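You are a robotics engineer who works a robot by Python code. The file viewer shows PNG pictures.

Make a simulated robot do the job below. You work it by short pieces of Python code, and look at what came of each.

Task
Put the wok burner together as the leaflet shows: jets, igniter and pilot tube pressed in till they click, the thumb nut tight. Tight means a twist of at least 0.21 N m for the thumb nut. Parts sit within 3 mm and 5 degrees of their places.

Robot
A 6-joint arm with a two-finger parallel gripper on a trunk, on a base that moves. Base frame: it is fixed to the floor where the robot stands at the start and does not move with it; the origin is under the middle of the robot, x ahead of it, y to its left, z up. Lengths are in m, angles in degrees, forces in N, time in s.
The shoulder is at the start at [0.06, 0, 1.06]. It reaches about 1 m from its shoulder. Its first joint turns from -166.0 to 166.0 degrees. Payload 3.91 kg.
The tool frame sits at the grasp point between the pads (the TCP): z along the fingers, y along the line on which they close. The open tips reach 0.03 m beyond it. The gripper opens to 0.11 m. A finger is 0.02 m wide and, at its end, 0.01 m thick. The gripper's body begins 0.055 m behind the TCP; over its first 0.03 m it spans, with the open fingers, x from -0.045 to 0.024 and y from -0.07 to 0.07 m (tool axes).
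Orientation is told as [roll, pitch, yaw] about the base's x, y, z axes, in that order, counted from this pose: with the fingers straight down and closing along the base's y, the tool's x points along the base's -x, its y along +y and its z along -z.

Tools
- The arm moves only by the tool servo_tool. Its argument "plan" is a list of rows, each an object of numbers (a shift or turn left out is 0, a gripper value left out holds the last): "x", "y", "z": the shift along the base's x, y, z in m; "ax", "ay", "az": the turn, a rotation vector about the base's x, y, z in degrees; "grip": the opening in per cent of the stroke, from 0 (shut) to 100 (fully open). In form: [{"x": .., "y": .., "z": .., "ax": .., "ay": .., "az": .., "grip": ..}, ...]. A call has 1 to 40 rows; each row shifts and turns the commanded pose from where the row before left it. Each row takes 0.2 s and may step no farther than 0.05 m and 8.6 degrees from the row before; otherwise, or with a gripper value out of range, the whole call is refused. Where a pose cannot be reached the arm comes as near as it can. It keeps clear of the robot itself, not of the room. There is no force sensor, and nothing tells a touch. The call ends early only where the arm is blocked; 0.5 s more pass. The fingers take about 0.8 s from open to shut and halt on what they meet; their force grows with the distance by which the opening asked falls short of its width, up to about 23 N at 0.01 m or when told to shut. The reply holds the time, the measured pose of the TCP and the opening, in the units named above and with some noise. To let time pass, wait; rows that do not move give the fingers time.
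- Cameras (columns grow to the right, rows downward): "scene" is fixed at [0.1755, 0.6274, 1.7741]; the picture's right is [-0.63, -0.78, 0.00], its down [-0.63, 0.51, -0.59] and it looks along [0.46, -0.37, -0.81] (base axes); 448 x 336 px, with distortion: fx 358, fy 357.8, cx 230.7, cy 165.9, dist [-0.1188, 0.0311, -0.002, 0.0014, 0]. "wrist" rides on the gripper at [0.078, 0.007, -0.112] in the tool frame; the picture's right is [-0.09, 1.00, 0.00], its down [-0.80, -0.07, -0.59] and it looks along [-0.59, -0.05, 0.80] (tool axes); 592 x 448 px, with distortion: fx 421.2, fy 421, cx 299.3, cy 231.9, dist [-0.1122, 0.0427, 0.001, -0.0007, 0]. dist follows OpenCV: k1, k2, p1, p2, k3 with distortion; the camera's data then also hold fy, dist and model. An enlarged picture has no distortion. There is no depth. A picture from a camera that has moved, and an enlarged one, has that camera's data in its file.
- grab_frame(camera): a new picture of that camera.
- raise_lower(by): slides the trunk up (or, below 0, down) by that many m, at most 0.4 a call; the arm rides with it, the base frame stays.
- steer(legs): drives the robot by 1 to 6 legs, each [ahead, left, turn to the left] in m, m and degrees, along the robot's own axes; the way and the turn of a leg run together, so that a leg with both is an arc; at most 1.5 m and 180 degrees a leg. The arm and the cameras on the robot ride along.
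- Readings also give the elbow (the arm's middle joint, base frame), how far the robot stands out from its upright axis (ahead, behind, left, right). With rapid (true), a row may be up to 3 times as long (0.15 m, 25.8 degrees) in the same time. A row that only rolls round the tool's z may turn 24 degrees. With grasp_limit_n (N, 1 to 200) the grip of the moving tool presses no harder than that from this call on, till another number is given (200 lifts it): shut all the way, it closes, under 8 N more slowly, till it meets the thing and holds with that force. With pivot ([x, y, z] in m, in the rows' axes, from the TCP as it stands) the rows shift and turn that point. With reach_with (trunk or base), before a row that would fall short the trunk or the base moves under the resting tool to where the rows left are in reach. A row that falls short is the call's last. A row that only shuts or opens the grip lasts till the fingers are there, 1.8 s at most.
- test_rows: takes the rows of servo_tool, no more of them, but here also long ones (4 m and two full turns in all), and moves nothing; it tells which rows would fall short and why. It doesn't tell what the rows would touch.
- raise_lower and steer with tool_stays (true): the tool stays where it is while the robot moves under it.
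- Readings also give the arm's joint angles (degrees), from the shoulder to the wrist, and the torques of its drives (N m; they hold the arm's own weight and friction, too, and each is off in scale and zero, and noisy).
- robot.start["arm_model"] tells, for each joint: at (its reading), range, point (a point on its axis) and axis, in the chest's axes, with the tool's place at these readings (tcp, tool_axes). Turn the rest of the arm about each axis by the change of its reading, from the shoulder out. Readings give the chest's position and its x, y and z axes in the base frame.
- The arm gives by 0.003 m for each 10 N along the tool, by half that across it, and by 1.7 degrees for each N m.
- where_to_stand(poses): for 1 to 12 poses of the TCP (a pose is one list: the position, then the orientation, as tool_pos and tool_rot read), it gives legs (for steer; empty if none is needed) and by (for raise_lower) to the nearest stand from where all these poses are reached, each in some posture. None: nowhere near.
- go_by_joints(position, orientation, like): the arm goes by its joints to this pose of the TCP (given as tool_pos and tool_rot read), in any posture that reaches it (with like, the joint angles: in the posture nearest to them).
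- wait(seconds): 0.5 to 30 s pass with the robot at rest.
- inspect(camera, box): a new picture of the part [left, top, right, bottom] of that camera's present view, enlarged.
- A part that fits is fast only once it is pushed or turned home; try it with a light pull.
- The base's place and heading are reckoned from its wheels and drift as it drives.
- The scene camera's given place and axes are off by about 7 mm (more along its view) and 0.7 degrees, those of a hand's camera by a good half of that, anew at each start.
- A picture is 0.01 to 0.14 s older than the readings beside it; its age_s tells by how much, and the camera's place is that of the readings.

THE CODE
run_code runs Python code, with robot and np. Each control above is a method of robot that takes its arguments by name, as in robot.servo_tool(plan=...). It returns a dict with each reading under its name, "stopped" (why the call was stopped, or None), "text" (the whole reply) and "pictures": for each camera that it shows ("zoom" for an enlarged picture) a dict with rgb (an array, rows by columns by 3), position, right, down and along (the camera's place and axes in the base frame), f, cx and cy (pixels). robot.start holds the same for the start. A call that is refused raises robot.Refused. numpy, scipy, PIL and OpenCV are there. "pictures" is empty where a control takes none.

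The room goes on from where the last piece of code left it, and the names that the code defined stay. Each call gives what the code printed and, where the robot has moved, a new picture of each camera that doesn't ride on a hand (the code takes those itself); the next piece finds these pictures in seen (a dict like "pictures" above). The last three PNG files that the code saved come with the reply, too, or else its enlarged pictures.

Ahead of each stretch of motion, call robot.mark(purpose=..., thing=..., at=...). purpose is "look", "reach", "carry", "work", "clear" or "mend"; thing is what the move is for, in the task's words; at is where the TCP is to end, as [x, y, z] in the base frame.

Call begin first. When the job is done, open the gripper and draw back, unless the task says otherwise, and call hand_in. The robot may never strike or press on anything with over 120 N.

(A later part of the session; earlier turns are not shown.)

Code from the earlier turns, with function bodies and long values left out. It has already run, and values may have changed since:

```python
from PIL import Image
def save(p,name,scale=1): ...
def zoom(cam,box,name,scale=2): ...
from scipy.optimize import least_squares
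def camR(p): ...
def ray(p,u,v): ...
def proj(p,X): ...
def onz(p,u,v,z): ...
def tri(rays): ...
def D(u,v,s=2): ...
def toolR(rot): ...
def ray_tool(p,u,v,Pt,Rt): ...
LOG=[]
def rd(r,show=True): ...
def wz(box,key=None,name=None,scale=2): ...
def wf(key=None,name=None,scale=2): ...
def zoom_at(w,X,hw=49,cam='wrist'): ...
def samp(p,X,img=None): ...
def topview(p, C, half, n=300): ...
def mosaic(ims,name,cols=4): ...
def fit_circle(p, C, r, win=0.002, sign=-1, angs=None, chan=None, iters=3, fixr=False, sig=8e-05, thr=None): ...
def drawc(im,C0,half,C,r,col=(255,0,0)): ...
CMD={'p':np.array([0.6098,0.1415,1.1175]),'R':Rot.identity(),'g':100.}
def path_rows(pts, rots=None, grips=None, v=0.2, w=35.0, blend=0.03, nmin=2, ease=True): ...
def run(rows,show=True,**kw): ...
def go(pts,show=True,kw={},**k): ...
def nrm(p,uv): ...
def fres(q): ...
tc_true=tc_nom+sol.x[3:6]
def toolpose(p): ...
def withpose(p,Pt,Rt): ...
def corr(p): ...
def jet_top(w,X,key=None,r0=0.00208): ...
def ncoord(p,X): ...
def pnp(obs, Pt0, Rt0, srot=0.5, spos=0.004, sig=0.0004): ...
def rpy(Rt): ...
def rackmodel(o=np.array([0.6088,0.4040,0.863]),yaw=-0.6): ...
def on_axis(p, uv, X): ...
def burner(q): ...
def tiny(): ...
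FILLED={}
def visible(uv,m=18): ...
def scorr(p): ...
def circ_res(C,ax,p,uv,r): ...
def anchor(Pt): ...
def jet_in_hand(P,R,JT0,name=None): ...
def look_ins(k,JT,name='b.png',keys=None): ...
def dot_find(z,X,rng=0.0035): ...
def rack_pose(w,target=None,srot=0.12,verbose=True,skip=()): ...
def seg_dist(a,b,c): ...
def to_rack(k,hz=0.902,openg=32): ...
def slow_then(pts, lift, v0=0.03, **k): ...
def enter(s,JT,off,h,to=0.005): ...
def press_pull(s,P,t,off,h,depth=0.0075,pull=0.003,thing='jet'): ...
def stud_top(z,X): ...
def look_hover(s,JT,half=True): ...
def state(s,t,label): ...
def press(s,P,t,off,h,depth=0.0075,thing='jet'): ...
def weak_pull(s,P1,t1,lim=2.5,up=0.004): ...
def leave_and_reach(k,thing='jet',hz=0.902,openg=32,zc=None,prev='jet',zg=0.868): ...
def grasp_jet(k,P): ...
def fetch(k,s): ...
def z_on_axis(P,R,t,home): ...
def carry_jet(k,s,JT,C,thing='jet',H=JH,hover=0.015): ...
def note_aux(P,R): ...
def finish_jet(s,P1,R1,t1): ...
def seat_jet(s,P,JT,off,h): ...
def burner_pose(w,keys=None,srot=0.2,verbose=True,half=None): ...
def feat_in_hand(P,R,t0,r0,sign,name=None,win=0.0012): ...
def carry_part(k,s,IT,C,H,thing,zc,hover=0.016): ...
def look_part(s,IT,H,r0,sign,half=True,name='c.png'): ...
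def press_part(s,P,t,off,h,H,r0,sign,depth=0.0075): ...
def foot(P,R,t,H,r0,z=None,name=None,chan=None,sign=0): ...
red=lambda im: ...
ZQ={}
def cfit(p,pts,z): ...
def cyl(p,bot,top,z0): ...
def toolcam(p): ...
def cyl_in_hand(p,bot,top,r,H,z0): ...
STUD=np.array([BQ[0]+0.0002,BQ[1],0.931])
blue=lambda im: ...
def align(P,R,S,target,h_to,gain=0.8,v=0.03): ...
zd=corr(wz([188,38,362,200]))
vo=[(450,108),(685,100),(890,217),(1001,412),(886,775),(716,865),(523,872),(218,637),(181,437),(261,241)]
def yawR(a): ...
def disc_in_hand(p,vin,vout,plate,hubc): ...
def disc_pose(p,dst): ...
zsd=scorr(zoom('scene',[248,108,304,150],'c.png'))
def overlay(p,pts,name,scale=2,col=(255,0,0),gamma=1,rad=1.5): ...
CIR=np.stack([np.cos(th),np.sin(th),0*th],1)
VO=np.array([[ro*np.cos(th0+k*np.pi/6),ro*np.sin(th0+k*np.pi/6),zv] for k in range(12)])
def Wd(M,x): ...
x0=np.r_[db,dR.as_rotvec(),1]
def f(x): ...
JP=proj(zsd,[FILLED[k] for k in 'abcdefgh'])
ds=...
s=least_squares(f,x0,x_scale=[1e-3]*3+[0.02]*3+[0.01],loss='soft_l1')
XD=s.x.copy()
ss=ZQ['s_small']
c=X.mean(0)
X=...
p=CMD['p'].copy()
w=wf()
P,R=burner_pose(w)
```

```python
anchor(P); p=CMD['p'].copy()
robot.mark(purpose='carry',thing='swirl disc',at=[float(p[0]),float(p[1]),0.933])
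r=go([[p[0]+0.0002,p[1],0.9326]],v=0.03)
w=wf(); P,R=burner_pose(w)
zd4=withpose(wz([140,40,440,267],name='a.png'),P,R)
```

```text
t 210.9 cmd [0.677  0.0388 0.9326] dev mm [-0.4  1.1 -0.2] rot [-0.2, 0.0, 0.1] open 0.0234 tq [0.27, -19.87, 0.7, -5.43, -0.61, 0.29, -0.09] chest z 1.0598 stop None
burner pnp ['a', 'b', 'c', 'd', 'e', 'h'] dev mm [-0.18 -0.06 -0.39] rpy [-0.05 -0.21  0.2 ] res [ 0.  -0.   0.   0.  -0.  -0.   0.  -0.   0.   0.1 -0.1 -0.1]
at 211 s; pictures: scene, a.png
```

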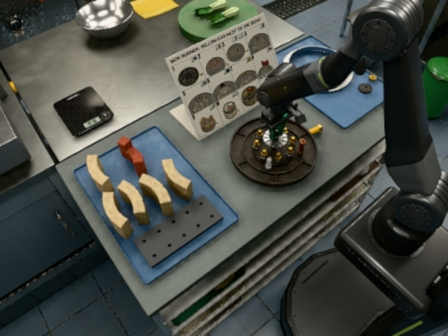

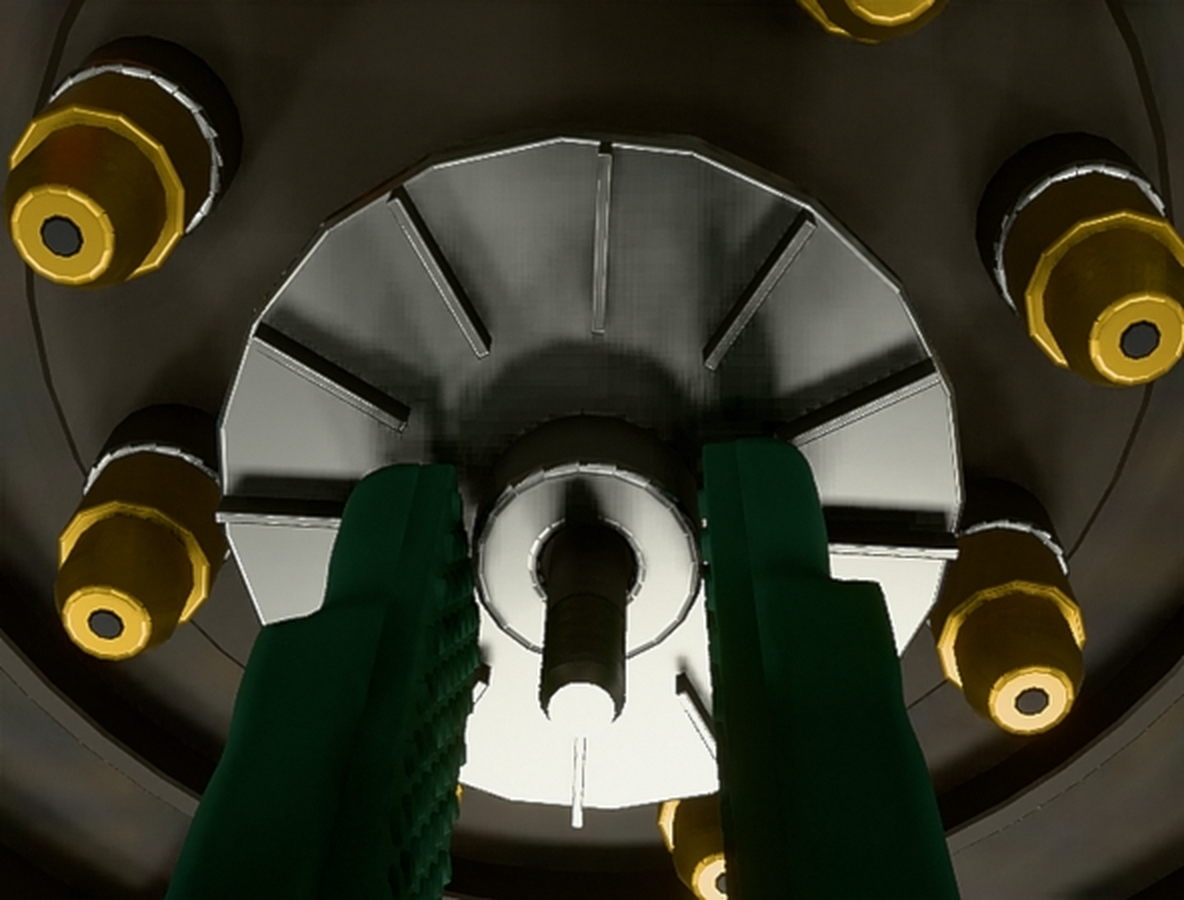

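```python
robot.mark(purpose='clear',thing='swirl disc',at=[float(x) for x in CMD['p']])
run([{'grip':42}])
w=wf(); P,R=burner_pose(w)
zd6=withpose(wz([140,40,440,267],name='a.png'),P,R)
zsd=scorr(zoom('scene',[248,115,304,157],'c.png'))
```

```text
t 211.8 cmd [0.677  0.0388 0.9326] dev mm [-1.   1.2  0.1] rot [-0.2, 0.1, 0.2] open 0.046 tq [1.22, -19.53, 0.69, -6.52, -0.67, 0.05, -0.17] chest z 1.0598 stop None
burner pnp ['a', 'b', 'c', 'd', 'e', 'f'] dev mm [-0.77  0.18 -1.  ] rpy [-0.02 -0.18  0.23] res [-0.1 -0.1  0.1  0.1  0.  -0.  -0.1  0.1  0.   0.  -0.  -0.1]
at 212 s; pictures: scene, a.png, c.png
```

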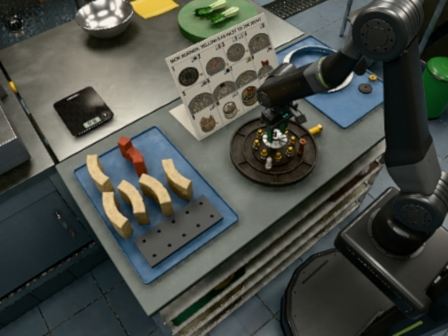

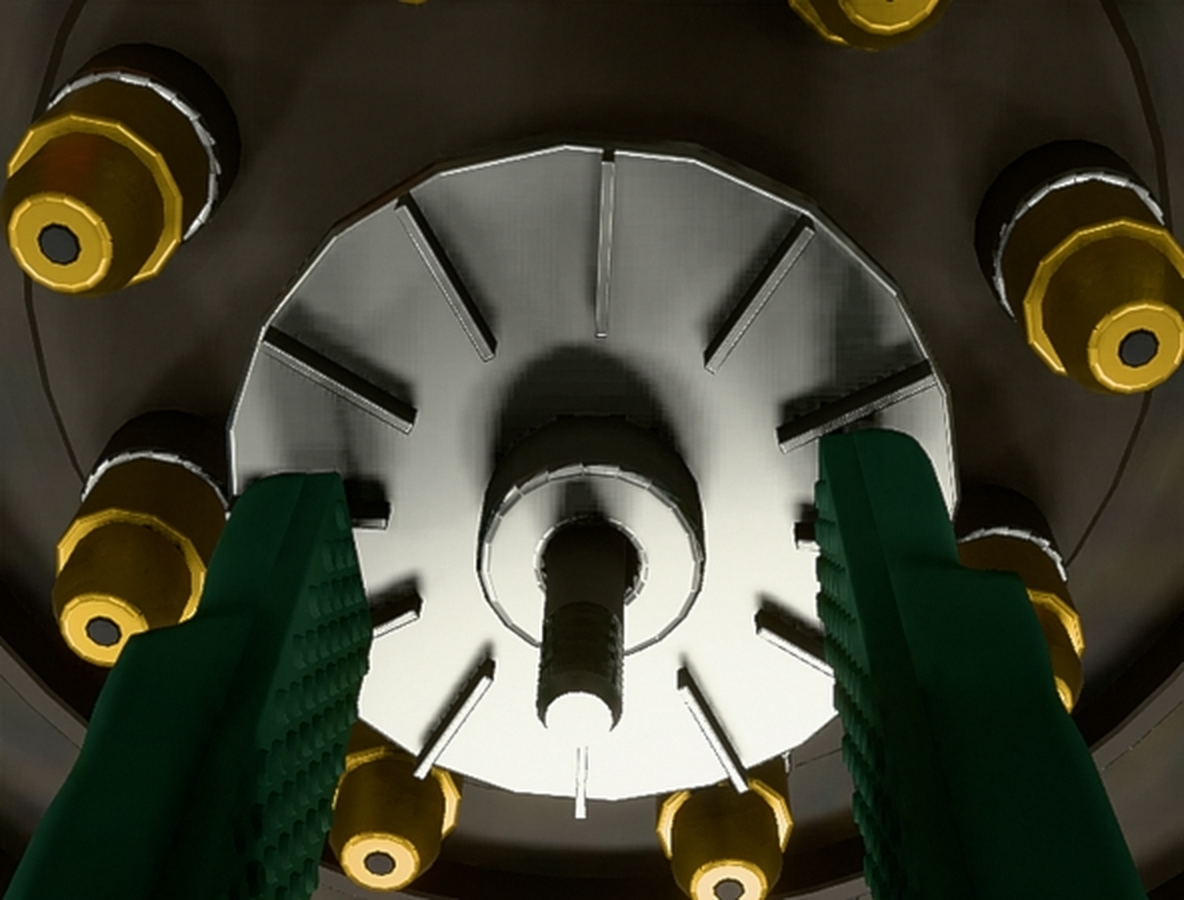

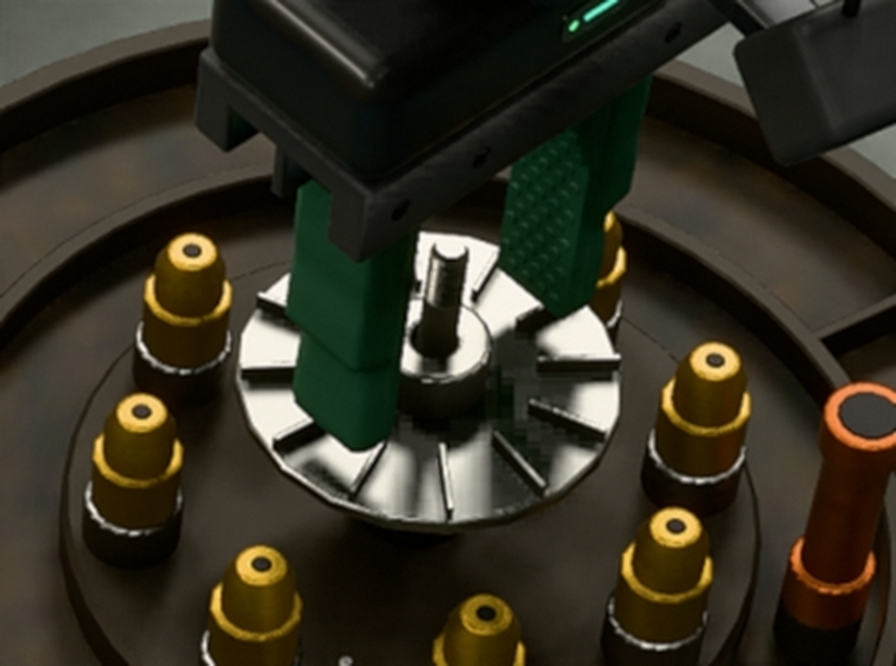

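```python
wo=[(403,208),(608,160),(811,228),(932,380),(742,790),(581,815),(421,775),(266,342)]; so=[(620,358),(604,430),(542,487),(449,514),(349,488),(275,441),(260,297)]
JP=proj(zsd,[FILLED[k] for k in 'abcdefgh']); dj=np.mean([np.array(D(*uv))-JP[np.linalg.norm(JP-D(*uv),axis=1).argmin()] for uv in [(191,250),(141,411),(261,564),(486,613),(676,526),(715,360)]],0); print(dj)
def f(x):
    out=[]
    for p,pts,d in ((zd6,wo,0),(zsd,so,dj)):
        X=np.array([onz(p,*(np.array(D(*uv))-d),x[2]) for uv in pts]); v=X[:,:2]-x[:2]
        a=(np.degrees(np.arctan2(v[:,1],v[:,0]))-x[4]+15)%30-15
        wgt=1 if p is zd6 else 0.4
        out+=list((np.hypot(*v.T)-x[3])*1e3*wgt)+list(np.radians(a)*39*wgt)
    return np.array(out)
s=least_squares(f,[0.679,0.0387,0.896,0.039,20],x_scale=[1e-3]*4+[1]); print(s.x,np.abs(s.fun).max())
print('hub top',on_axis(zd6,D(593,562),np.r_[s.x[:2],0]),'stud tip',on_axis(zd6,D(580,720),np.r_[0.6794,0.0387,0]))
anchor(P); p=CMD['p'].copy()
robot.mark(purpose='reach',thing='cap',at=[0.678,-0.4645,0.852])
r=go([[p[0],p[1],0.99],[0.678,-0.4645,0.975],[0.678,-0.4645,0.90]],v=0.19,blend=[0.022,0.05],grips=[(0.25,66)])
w=wf('q7','a.png',2); Q7=corr(w); print(Q7['Pt'],rpy(Q7['Rt']))
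zs7=scorr(zoom('scene',[330,55,404,111],'c.png'))
```

```text
[ 1.5825 -1.1111]
[ 0.6798  0.0391  0.8938  0.0388 22.4652] 0.4776643315314799
hub top [0.6798 0.0392 0.9002] stud tip [0.6794 0.0387 0.9295]
t 216.5 cmd [ 0.678  -0.4645  0.9   ] dev mm [-0.2  0.5  1.6] rot [0.1, 0.1, 0.2] open 0.0721 tq [0.44, -29.15, 0.74, -8.44, -0.91, -0.07, -0.07] chest z 1.0603 stop None
[ 0.678  -0.4625  0.9014] [-0.0678  0.0215  0.1826]
at 217 s; pictures: scene, a.png, c.png
```

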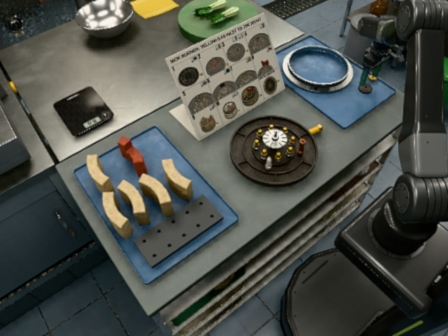

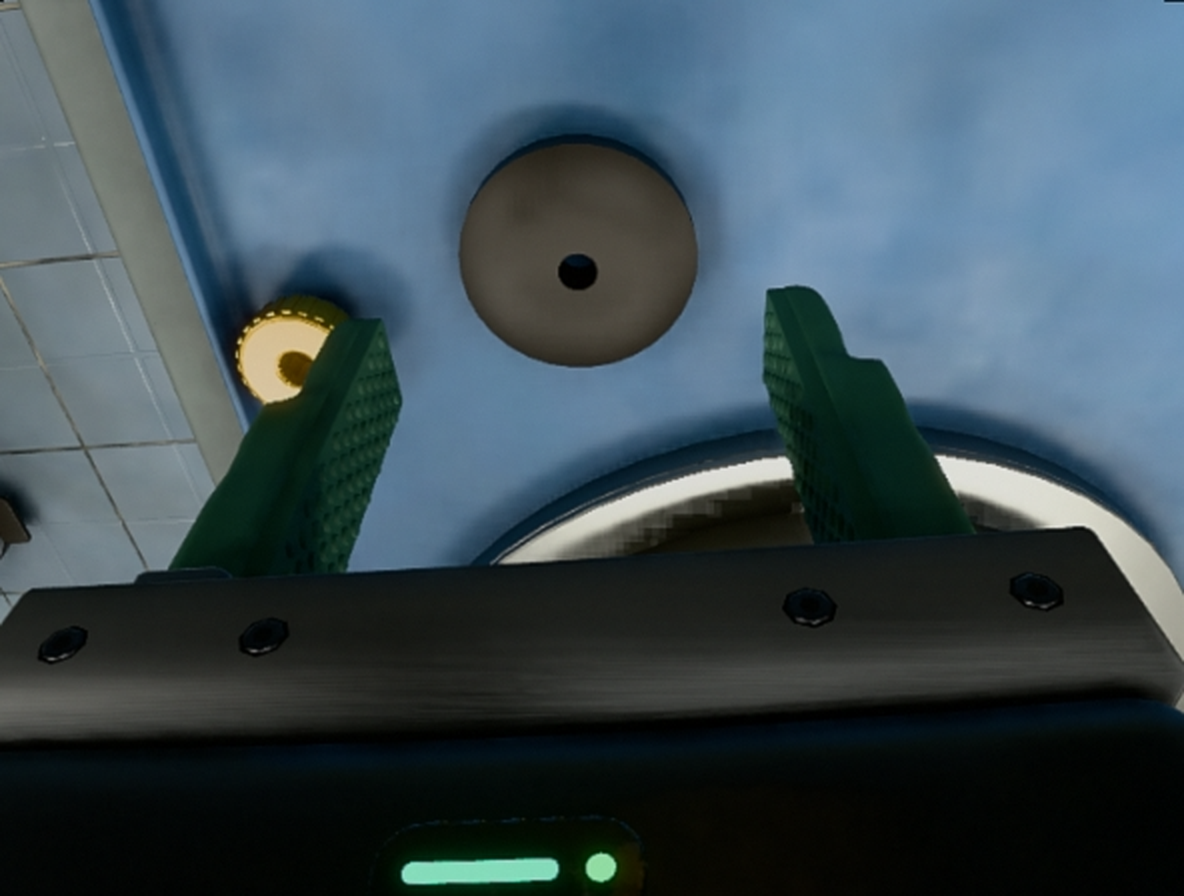

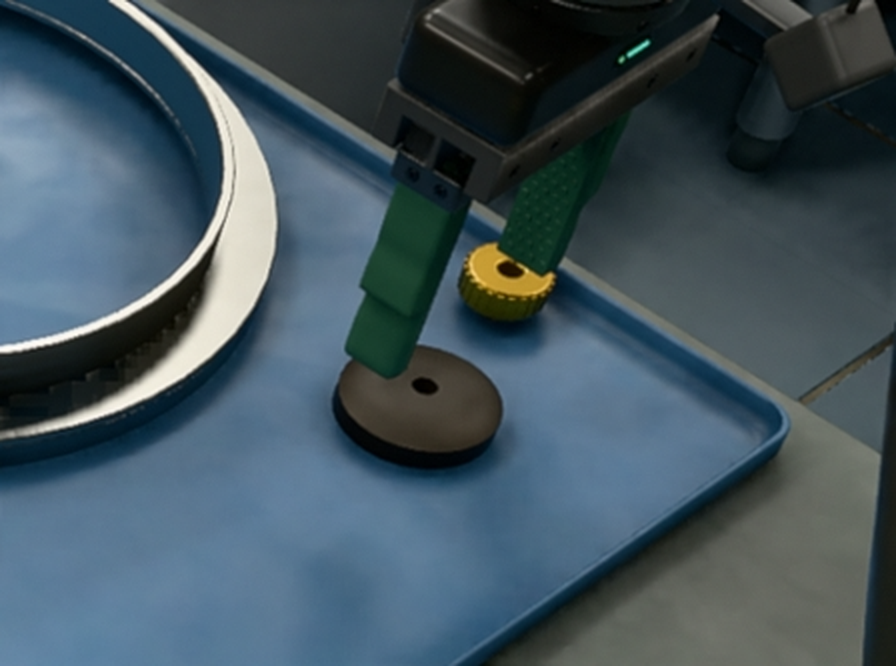

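```python
X=np.array([0.678,-0.4645,0.8315]); zc7=corr(zoom_at(Q7,X,hw=85))
C,r_,e,n=fit_circle(zc7,X,0.028,0.003,sign=1,angs=np.arange(0,360,2.),chan=blue,iters=4,sig=0.0001); print(C,r_,n)
o=zc7['position']; Cs=o+(C-o)*0.02785/r_; print('scaled',Cs)
Ch,rh,e,n=fit_circle(zc7,np.r_[Cs[:2],Cs[2]+0.0048],0.0045,0.002,sign=1,iters=4); print('hole',Ch,rh, z_on_axis(Q7['Pt'],Q7['Rt'],Q7['Rt'].T@(Ch-Q7['Pt']),Cs))
save(zc7,'a.png',2)
```

```text
[ 0.6773 -0.4631  0.8315] 0.027880783045098136 180
scaled [ 0.6772 -0.4631  0.8317]
hole [ 0.6773 -0.4631  0.8365] 0.004552625606457314 [0.    0.    0.005]
at 217 s; pictures: a.png
```

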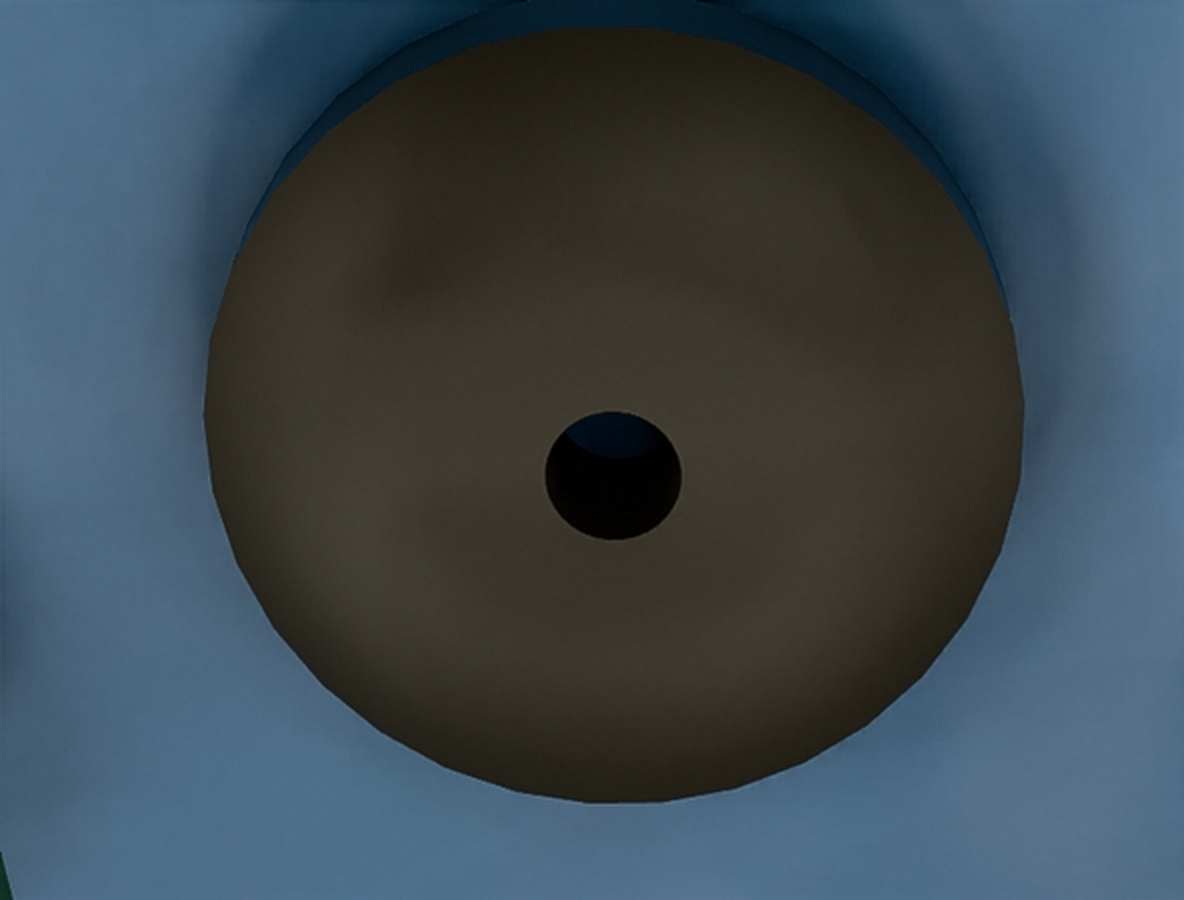

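```python
anchor(Q7['Pt']-0.2*(Q7['Pt']-CMD['p']))
tgt=np.array([0.6773,-0.4631,0.8545])
robot.mark(purpose='reach',thing='cap',at=[float(x) for x in tgt])
run(path_rows([[tgt[0],tgt[1],0.875],tgt],v=0.07,blend=0.012,grips=[(0,62)])+[{'grip':57},{'grip':52},{'grip':0}])
w=wf('q8','a.png',1); Q8=corr(w); P,R=Q8['Pt'],Q8['Rt']; print(P,rpy(R))
def cap_in_hand(P,R,t0,chan=None,sign=0,name=None):
    z=withpose(wz([190,85,390,236]),P,R); X=P+R@t0
    angs=np.r_[np.arange(-45,46,1.5),np.arange(135,226,1.5)] if chan is not None else np.arange(-45,46,1.)
    C,r_,e,n=fit_circle(z,X,0.0279,0.003,sign=sign,angs=angs,chan=chan,iters=5,sig=0.0001)
    o=z['position']; Cs=o+(C-o)*0.0279/r_
    if name: save(z,name,2)
    return R.T@(Cs-P),r_,n
CT,r_,n=cap_in_hand(P,R,np.array([0,0,0.023]),chan=blue,sign=1,name='b.png'); print('rim centre',CT*1e3,r_,n)
CH,rh,n=feat_in_hand(P,R,CT-[0,0,0.005],0.00455,1,'c.png',win=0.002); print('hole',CH*1e3,rh,n,'by size',(tc_true+(CH-tc_true)*0.004553/rh)*1e3)
```

```text
t 219.6 cmd [ 0.6773 -0.4631  0.8545] dev mm [ 0.2 -0.3  0.1] rot [0.1, 0.0, 0.1] open 0.0548 tq [0.77, -29.15, 0.69, -8.72, -0.9, -0.09, -0.11] chest z 1.0603 stop None
[ 0.6778 -0.4646  0.8552] [-0.1264 -0.0816  0.0727]
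rim centre [-0.4709 -0.1531 23.3332] 0.027833245342673008 83
hole [-0.5253 -0.097  18.3331] 0.004576006877905636 90 by size [-0.1303 -0.0404 17.6596]
at 220 s; pictures: scene, a.png, b.png, c.png
```

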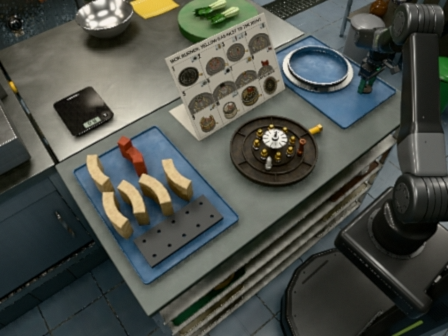

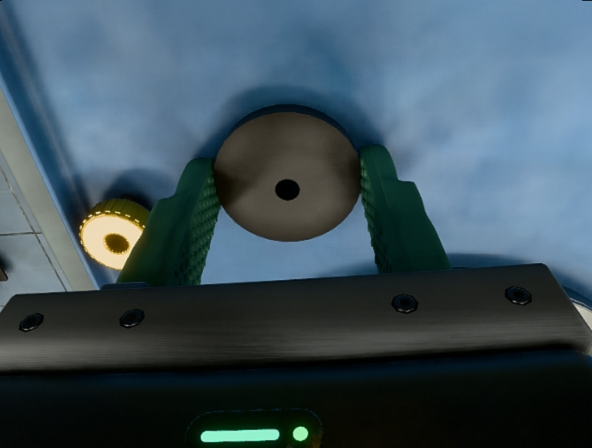

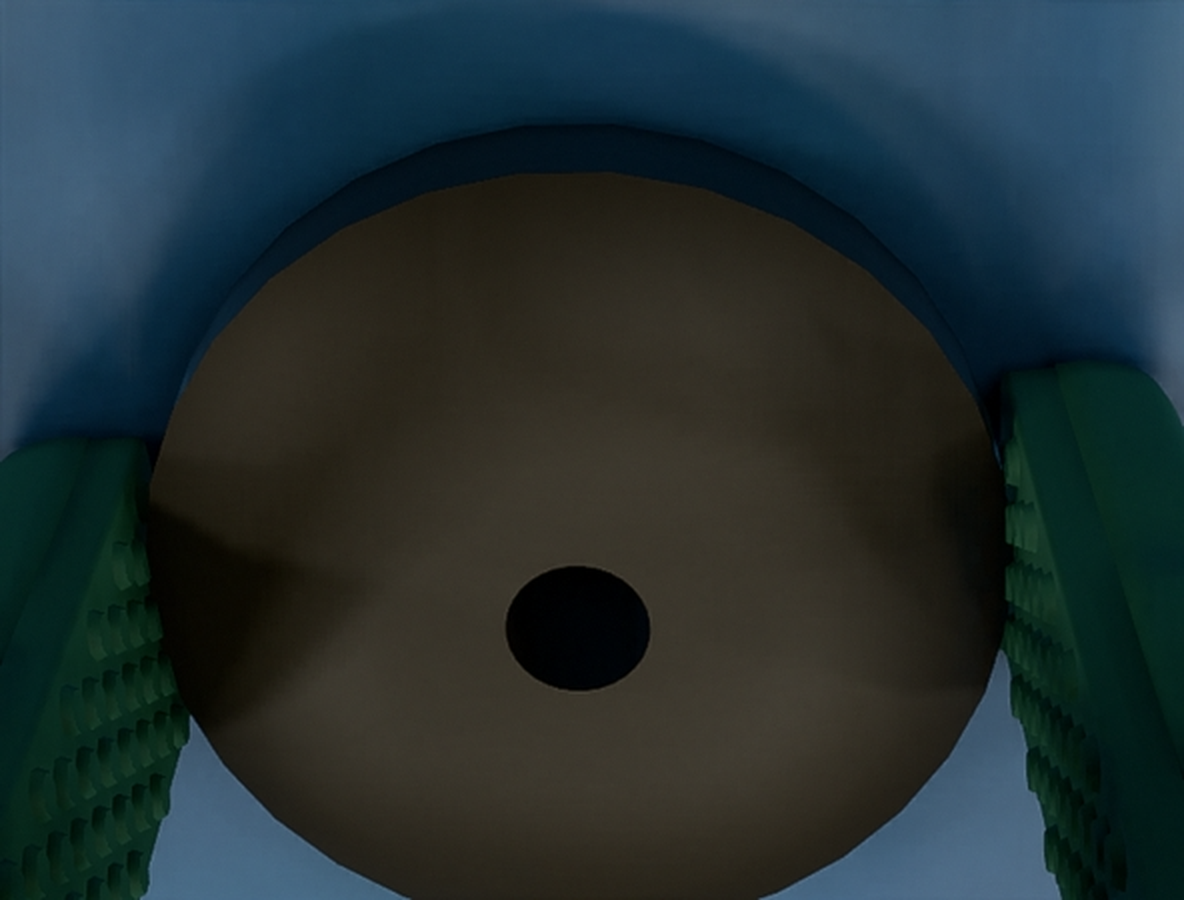

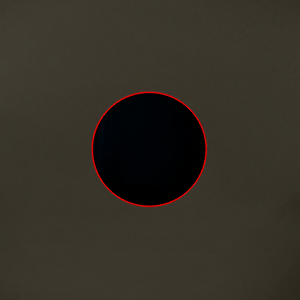

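```python
STUD=np.array([0.6793,0.0387,0.9305])
CB=np.array([-0.0004,-0.0001,0.0312]); anchor(P); p=CMD['p'].copy()
robot.mark(purpose='carry',thing='cap',at=[float(STUD[0]),float(STUD[1]),float(0.9002+CB[2])])
hov=np.array([STUD[0]+CB[0]-0.0003,STUD[1]-CB[1]+0.0005,STUD[2]+CB[2]+0.012])
run(slow_then([[p[0],p[1],0.992],[hov[0],hov[1],0.992],hov],np.array([0,0,0.006]),v0=0.03,v=0.19,blend=[0.07,0.016]))
w=wf('q9','a.png',1)
P,R=burner_pose(w)
t,rh,n=feat_in_hand(P,R,CH,0.00455,1,'c.png',win=0.0015); print('hole',t*1e3,rh,n,'off',(P+R@CB-STUD)*1e3)
zs=scorr(zoom('scene',[248,108,304,150],'b.png'))
JP=proj(zs,[FILLED[k] for k in 'abcdefgh'])
overlay(zs,np.r_[P+(CT+CIR*0.028)@R.T,[P+R@CH],[FILLED[k] for k in 'abcdefgh']],'b.png',2)
```

```text
t 224.6 cmd [0.6786 0.0393 0.9737] dev mm [-0.1  1.8 -1.1] rot [0.0, 0.1, 0.1] open 0.0001 tq [1.02, -18.75, 0.66, -7.01, -0.71, -0.08, -0.19] chest z 1.0596 stop None
burner pnp ['a', 'd', 'e', 'h'] dev mm [ 0.89 -0.09 -2.05] rpy [ 0.06 -0.22  0.15] res [ 0.   0.1 -0.   0.   0.1  0.  -0.  -0.1]
hole [-0.6408  0.1685 18.3339] 0.00516776465475798 46 off [0.7052 0.4423 9.9528]
at 225 s; pictures: scene, a.png, c.png, b.png
```

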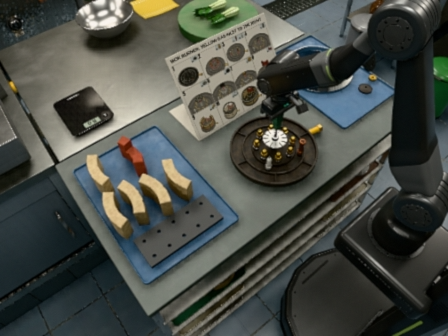

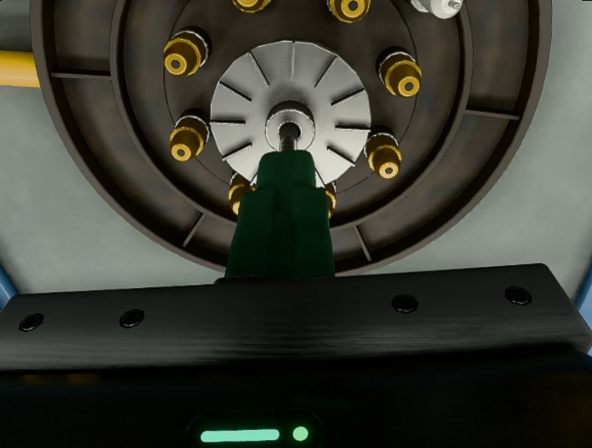

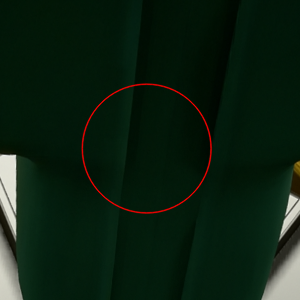

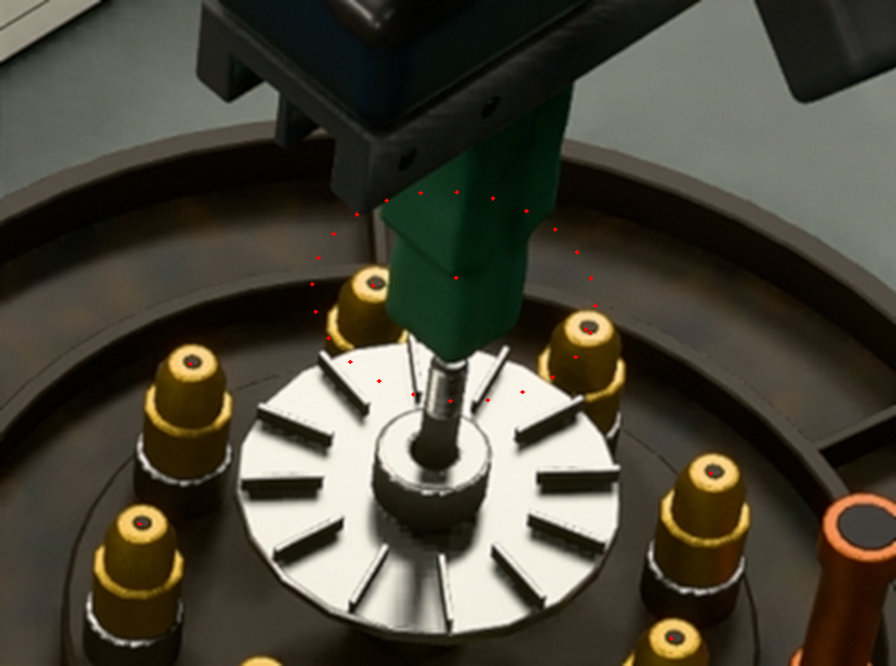

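```python
zs8=scorr(zoom('scene',[330,62,404,118],'a.png'))
d=np.abs(zs8['rgb'].astype(float)-ZQ['s_small']['rgb'].astype(float)).max(2); Image.fromarray((d*3).clip(0,255).astype(np.uint8)).resize((896,666)).save('c.png')
for L in LOG[-3:]: print(L['text'],'\n')
```

```text
clock: 216.5
tool_pos: [0.6778, -0.464, 0.9016]
tool_rot: [0.1, 0.1, 0.2]
opening: 0.0721
joint angles: [39.6, 60.5, 0.0, 56.6, -0.1, 62.9, -39.7]
joint torques: [0.44, -29.15, 0.74, -8.44, -0.91, -0.07, -0.07]
elbow: [0.4891, -0.2229, 1.3135]
joints allow a turn about the tool's z of: [210.0, -130.0]
trunk travel left (down, up): [-0.475, 0.065]
robot x, y, heading: [0.1552, -0.0023, 0.0]
stands out: [0.617, 0.28, 0.28, 0.521]
chest position: [0.1613, -0.0001, 1.0603]
chest axes: [[1.0, 0.0007, -0.0013], [-0.0007, 1.0, 0.0016], [0.0013, -0.0016, 1.0]] 

clock: 219.6
tool_pos: [0.6775, -0.4634, 0.8546]
tool_rot: [0.1, 0.0, 0.1]
opening: 0.0548
joint angles: [39.7, 64.4, 0.0, 57.0, -0.1, 58.5, -39.7]
joint torques: [0.77, -29.15, 0.69, -8.72, -0.9, -0.09, -0.11]
elbow: [0.5024, -0.233, 1.291]
joints allow a turn about the tool's z of: [210.0, -130.0]
trunk travel left (down, up): [-0.475, 0.065]
robot x, y, heading: [0.1552, -0.0023, 0.0]
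stands out: [0.617, 0.28, 0.28, 0.521]
chest position: [0.1613, -0.0001, 1.0603]
chest axes: [[1.0, 0.0008, -0.0013], [-0.0008, 1.0, 0.0016], [0.0013, -0.0016, 1.0]] 

clock: 224.6
tool_pos: [0.6785, 0.0411, 0.9726]
tool_rot: [0.0, 0.1, 0.1]
opening: 0.0001
joint angles: [-13.0, 34.9, 0.0, 93.5, -0.1, 51.6, 13.0]
joint torques: [1.02, -18.75, 0.66, -7.01, -0.71, -0.08, -0.19]
elbow: [0.4189, 0.0458, 1.4401]
joints allow a turn about the tool's z of: [160.0, -180.0]
trunk travel left (down, up): [-0.475, 0.065]
robot x, y, heading: [0.1552, -0.0023, 0.0]
stands out: [0.565, 0.28, 0.28, 0.28]
chest position: [0.1604, 0.0, 1.0596]
chest axes: [[1.0, 0.0008, -0.0011], [-0.0008, 1.0, -0.0002], [0.0011, 0.0002, 1.0]]
at 225 s; pictures: a.png, c.png
```

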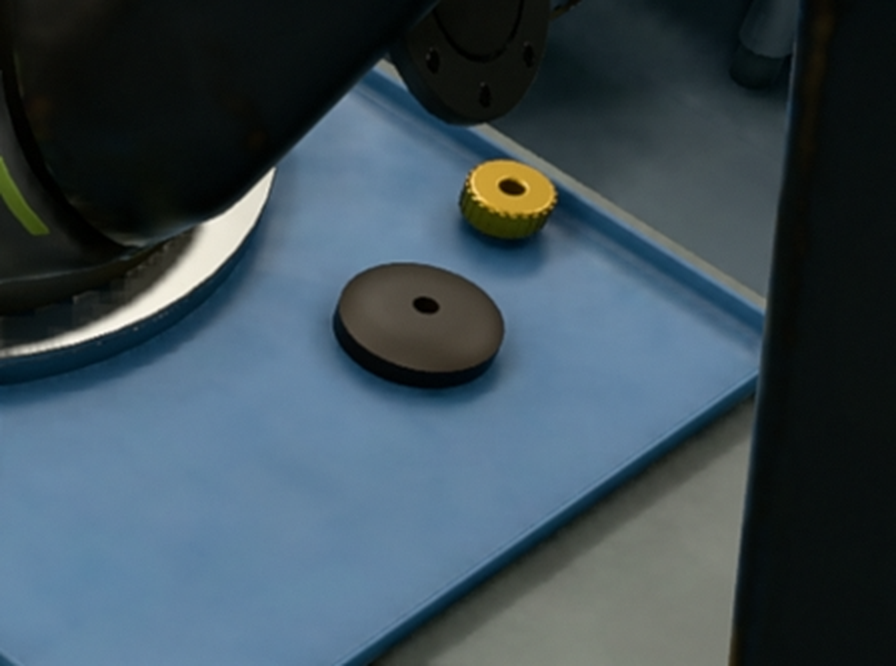

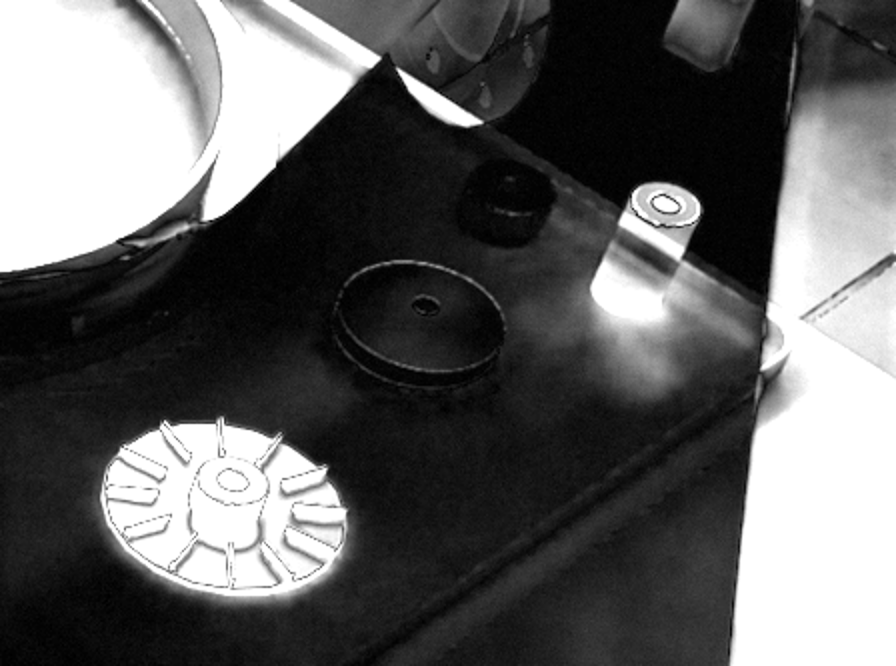

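```python
anchor(P); p=CMD['p'].copy()
robot.mark(purpose='mend',thing='cap',at=[0.677,-0.463,0.854])
r=go([[p[0],p[1],0.99],[0.6775,-0.4645,0.97],[0.6775,-0.4645,0.895]],v=0.19,blend=[0.015,0.05],grips=[(0.15,64)])
def see_cap():
    w=wf(); Q=corr(w); X=np.array([0.6775,-0.4635,0.8315]); z=corr(zoom_at(Q,X,hw=95))
    C,r_,e,n=fit_circle(z,X,0.028,0.0035,sign=1,angs=np.arange(0,360,2.),chan=blue,iters=5,sig=0.0001); o=z['position']; Cs=o+(C-o)*0.0279/r_
    print('cap',Cs,r_,n,'hand',Q['Pt']); save(z,'a.png',1); return Q,Cs,n
Q,Cs,n=see_cap()
```

```text
t 229.2 cmd [ 0.6775 -0.4645  0.895 ] dev mm [0.6 0.6 0.8] rot [0.3, 0.1, 0.2] open 0.0699 tq [0.5, -29.15, 0.67, -8.41, -0.89, -0.08, -0.08] chest z 1.0599 stop None
cap [ 0.6778 -0.4647  0.8312] 0.027860676305975093 180 hand [ 0.6781 -0.4645  0.8963]
at 229 s; pictures: scene, a.png
```

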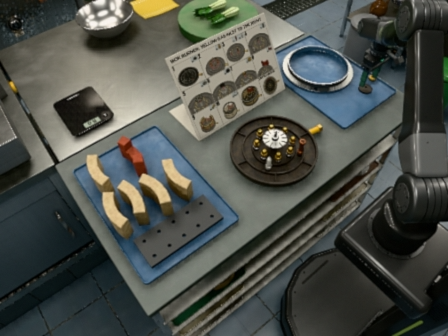

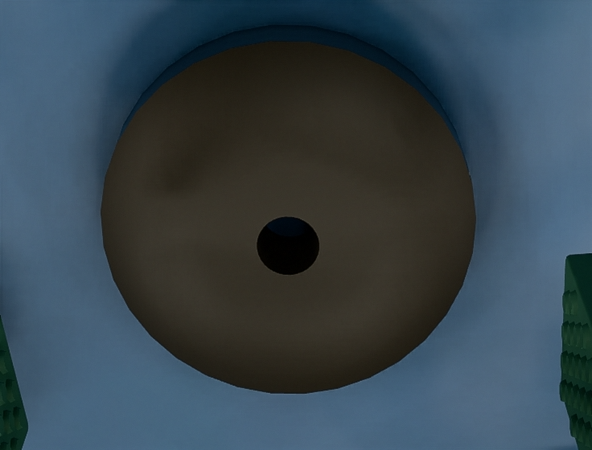

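```python
anchor(Q['Pt']-0.2*(Q['Pt']-CMD['p']))
tgt=np.array([Cs[0],Cs[1],Cs[2]-0.008+0.0308])
run(path_rows([[tgt[0],tgt[1],0.872],tgt],v=0.07,blend=0.012,grips=[(0,62)])+[{'grip':57},{'grip':52},{'grip':0}])
Q8=corr(wf()); P,R=Q8['Pt'],Q8['Rt']
CT,r_,n=cap_in_hand(P,R,np.array([0,0,0.023]),chan=blue,sign=1); print('rim centre',CT*1e3,r_,n)
robot.mark(purpose='carry',thing='cap',at=[float(STUD[0]),float(STUD[1]),0.931])
go([CMD['p']+[0,0,0.012]],v=0.02)
Q8=corr(wf(None,'a.png',1)); P,R=Q8['Pt'],Q8['Rt']
CT2,r_,n=cap_in_hand(P,R,CT,chan=blue,sign=1,name='b.png'); print('rim centre',CT2*1e3,r_,n)
CH,rh,n=feat_in_hand(P,R,CT2-[0,0,0.005],0.00455,1,None,win=0.002); print('hole',CH*1e3,rh,n)
```

```text
t 231.9 cmd [ 0.6778 -0.4647  0.854 ] dev mm [-1.4  0.6  0.3] rot [0.2, 0.0, 0.2] open 0.0549 tq [0.95, -29.2, 0.76, -8.54, -0.9, -0.1, -0.11] chest z 1.0599 stop None
rim centre [-0.2907 -0.1486 23.39  ] 0.02782164124603293 85
t 233.1 cmd [ 0.6778 -0.4647  0.866 ] dev mm [-0.3  1.4 -0.6] rot [0.3, 0.1, 0.2] open 0.0549 tq [0.89, -30.86, 0.66, -8.76, -0.92, -0.09, -0.19] chest z 1.0599 stop None
rim centre [-0.378  -0.1702 23.5664] 0.027864658388890698 85
hole [-0.4225 -0.096  18.5664] 0.004582106755981273 90
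at 233 s; pictures: scene, a.png, b.png
```

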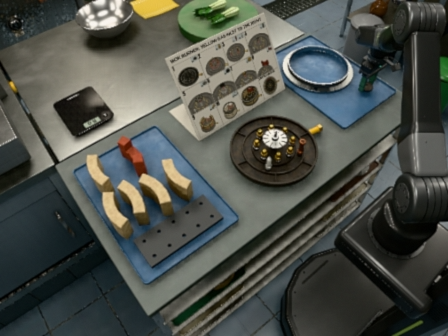

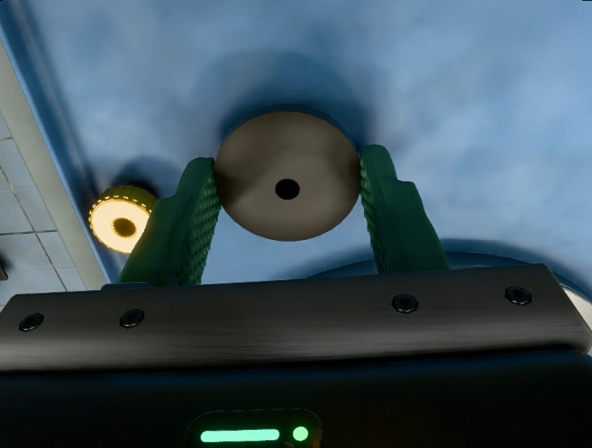

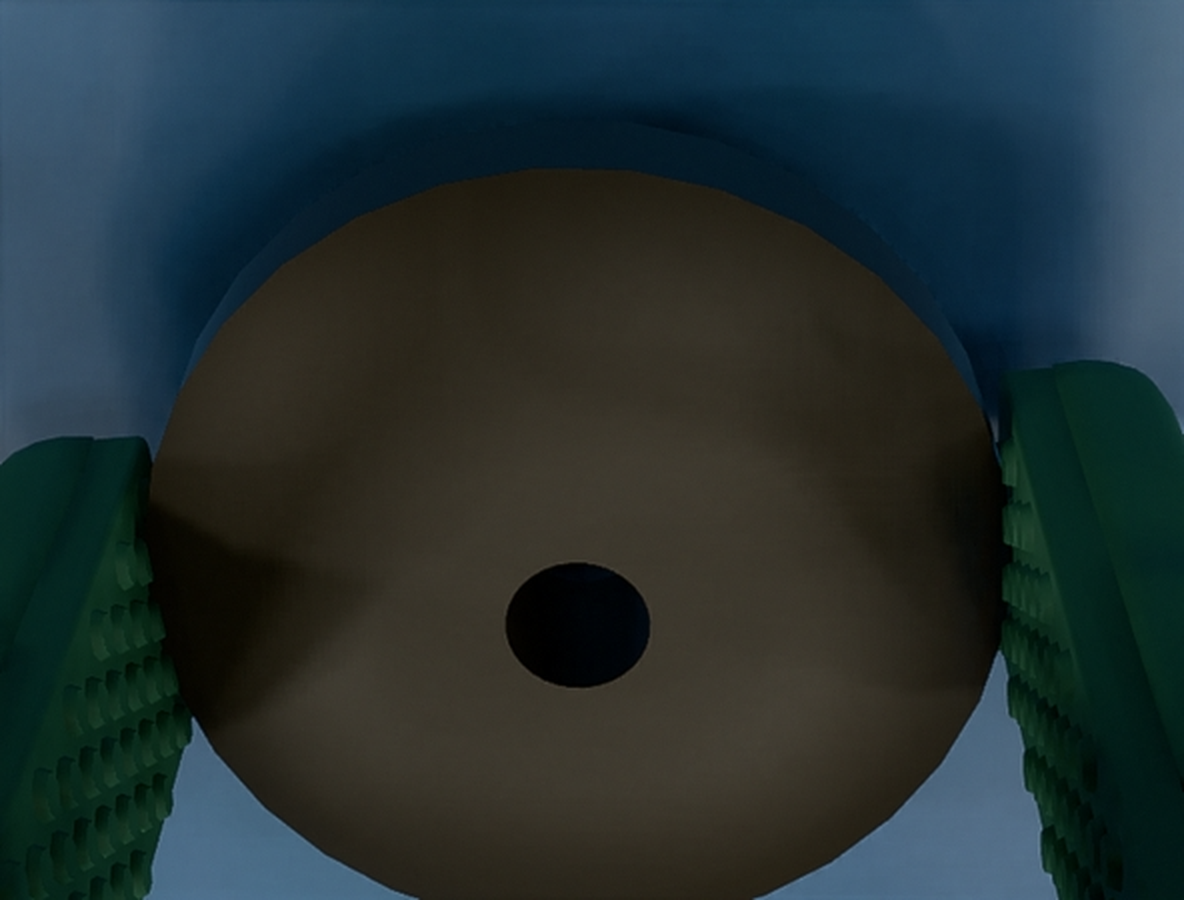

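```python
CT=np.array([-0.0003,-0.00012,0.0234]); CB=CT+[0,0,0.008]; anchor(P); p=CMD['p'].copy()
hov=np.array([STUD[0]+CB[0]-0.0005,STUD[1]-CB[1]+0.0003,STUD[2]+CB[2]+0.013])
go([[p[0],p[1],0.992],[hov[0],hov[1],0.992],hov],v=0.13,blend=[0.06,0.016])
w=wf('q9','a.png',1)
P,R=burner_pose(w)
t,rh,n=feat_in_hand(P,R,CH,0.00455,1,None,win=0.0015); print('hole',t*1e3,rh,n,'off',(P+R@CB-STUD)*1e3)
zs=scorr(zoom('scene',[248,108,304,150],'b.png'))
def shifted(zs,dj): q=dict(zs); q['cx']+=dj[0]; q['cy']+=dj[1]; return q
overlay(shifted(zs,[1.6,-0.7]),np.r_[P+(CT+CIR*0.028)@R.T,[P+R@CH],[FILLED[k] for k in 'abcdefgh']],'b.png',2)
```

```text
t 239.3 cmd [0.6785 0.0391 0.9749] dev mm [ 0.6  1.2 -0.9] rot [0.2, 0.1, 0.2] open 0.0549 tq [1.04, -19.69, 0.67, -7.7, -0.8, -0.06, -0.16] chest z 1.0603 stop None
burner pnp ['a', 'd', 'e'] dev mm [ 0.76 -0.27 -1.3 ] rpy [ 0.16 -0.21  0.2 ] res [ 0.  -0.  -0.1  0.1  0.1 -0.1]
hole [-0.4543 -0.1032 18.5665] 0.00458537985804783 75 off [ 0.3728  0.1198 11.7   ]
at 239 s; pictures: scene, a.png, b.png
```

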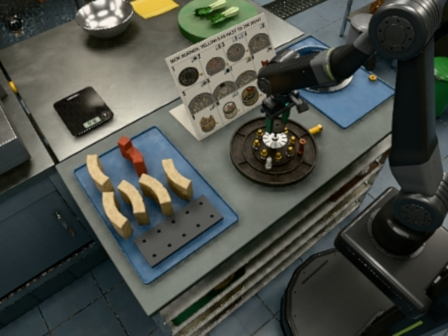

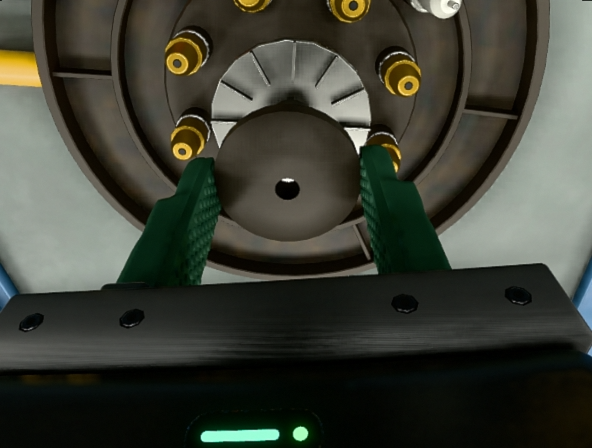

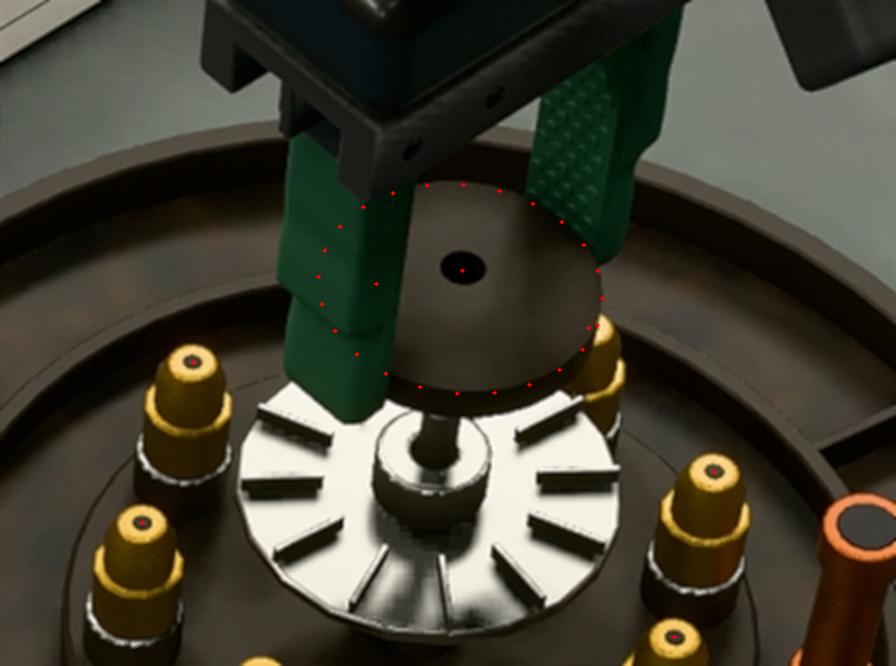

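```python
P,R,off=align(P,R,CB,STUD,0.002,gain=0.8,v=0.025)
assert np.linalg.norm(off[:2])<0.0013
P,R,off=align(P,R,CB,STUD,-0.004,gain=0.7,v=0.015)
t,rh,n=feat_in_hand(P,R,CH,0.00455,1,None,win=0.0015); print('hole',t*1e3,rh,n)
wz([190,85,390,236],name='b.png',scale=1)
```

```text
t 240.5 cmd [0.679  0.0388 0.9639] dev mm [0.2 1.  0. ] rot [0.2, 0.1, 0.2] open 0.0549 tq [0.5, -19.75, 0.7, -7.49, -0.82, -0.1, -0.13] chest z 1.0603 stop None
burner pnp ['a', 'b', 'd', 'e'] dev mm [-0.1  -0.32 -0.37] rpy [ 0.18 -0.21  0.22] res [ 0.  -0.  -0.   0.  -0.1  0.1  0.1 -0.1]
off mm [-0.03 -0.28  1.63]
t 241.6 cmd [0.6789 0.0386 0.9579] dev mm [-0.3  0.9  0.3] rot [0.2, 0.0, 0.2] open 0.0549 tq [1.21, -19.86, 0.66, -7.25, -0.78, 0.14, -0.18] chest z 1.0603 stop None
burner pnp ['a', 'b', 'd', 'e', 'f'] dev mm [-0.36 -0.28 -0.06] rpy [ 0.25 -0.15  0.25] res [ 0.1  0.1 -0.1 -0.  -0.1  0.1 -0.  -0.1  0.2 -0.1]
off mm [-0.4  -0.33 -4.06]
hole [-0.4557 -0.1044 18.5664] 0.004582461734463237 90
at 242 s; pictures: scene, b.png
```

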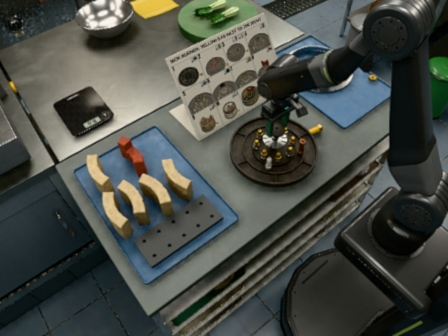

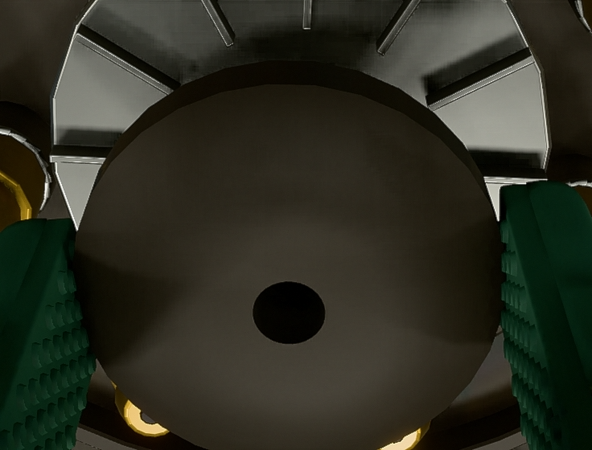

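```python
P,R,off=align(P,R,CB,STUD,0.9002-STUD[2],gain=0.7,v=0.03)
t,rh,n=feat_in_hand(P,R,CH,0.00455,1,None,win=0.0015); print('hole',t*1e3,rh,n)
wz([190,85,390,236],name='b.png',scale=1)
```

```text
t 243.2 cmd [0.6788 0.0386 0.9316] dev mm [0.4 1.5 3.2] rot [0.1, 0.1, 0.3] open 0.0549 tq [0.14, -17.59, 0.66, -5.23, -0.5, 0.05, -0.1] chest z 1.0604 stop None
burner pnp ['a', 'b', 'd', 'e', 'f', 'g'] dev mm [0.22 0.28 1.68] rpy [ 0.15 -0.23  0.22] res [-0.   0.1 -0.  -0.  -0.  -0.1  0.   0.1  0.1 -0.   0.   0. ]
off mm [  0.14   0.13 -28.62]
hole [-0.4618 -0.1042 18.5665] 0.004586786532377982 62
at 243 s; pictures: scene, b.png
```

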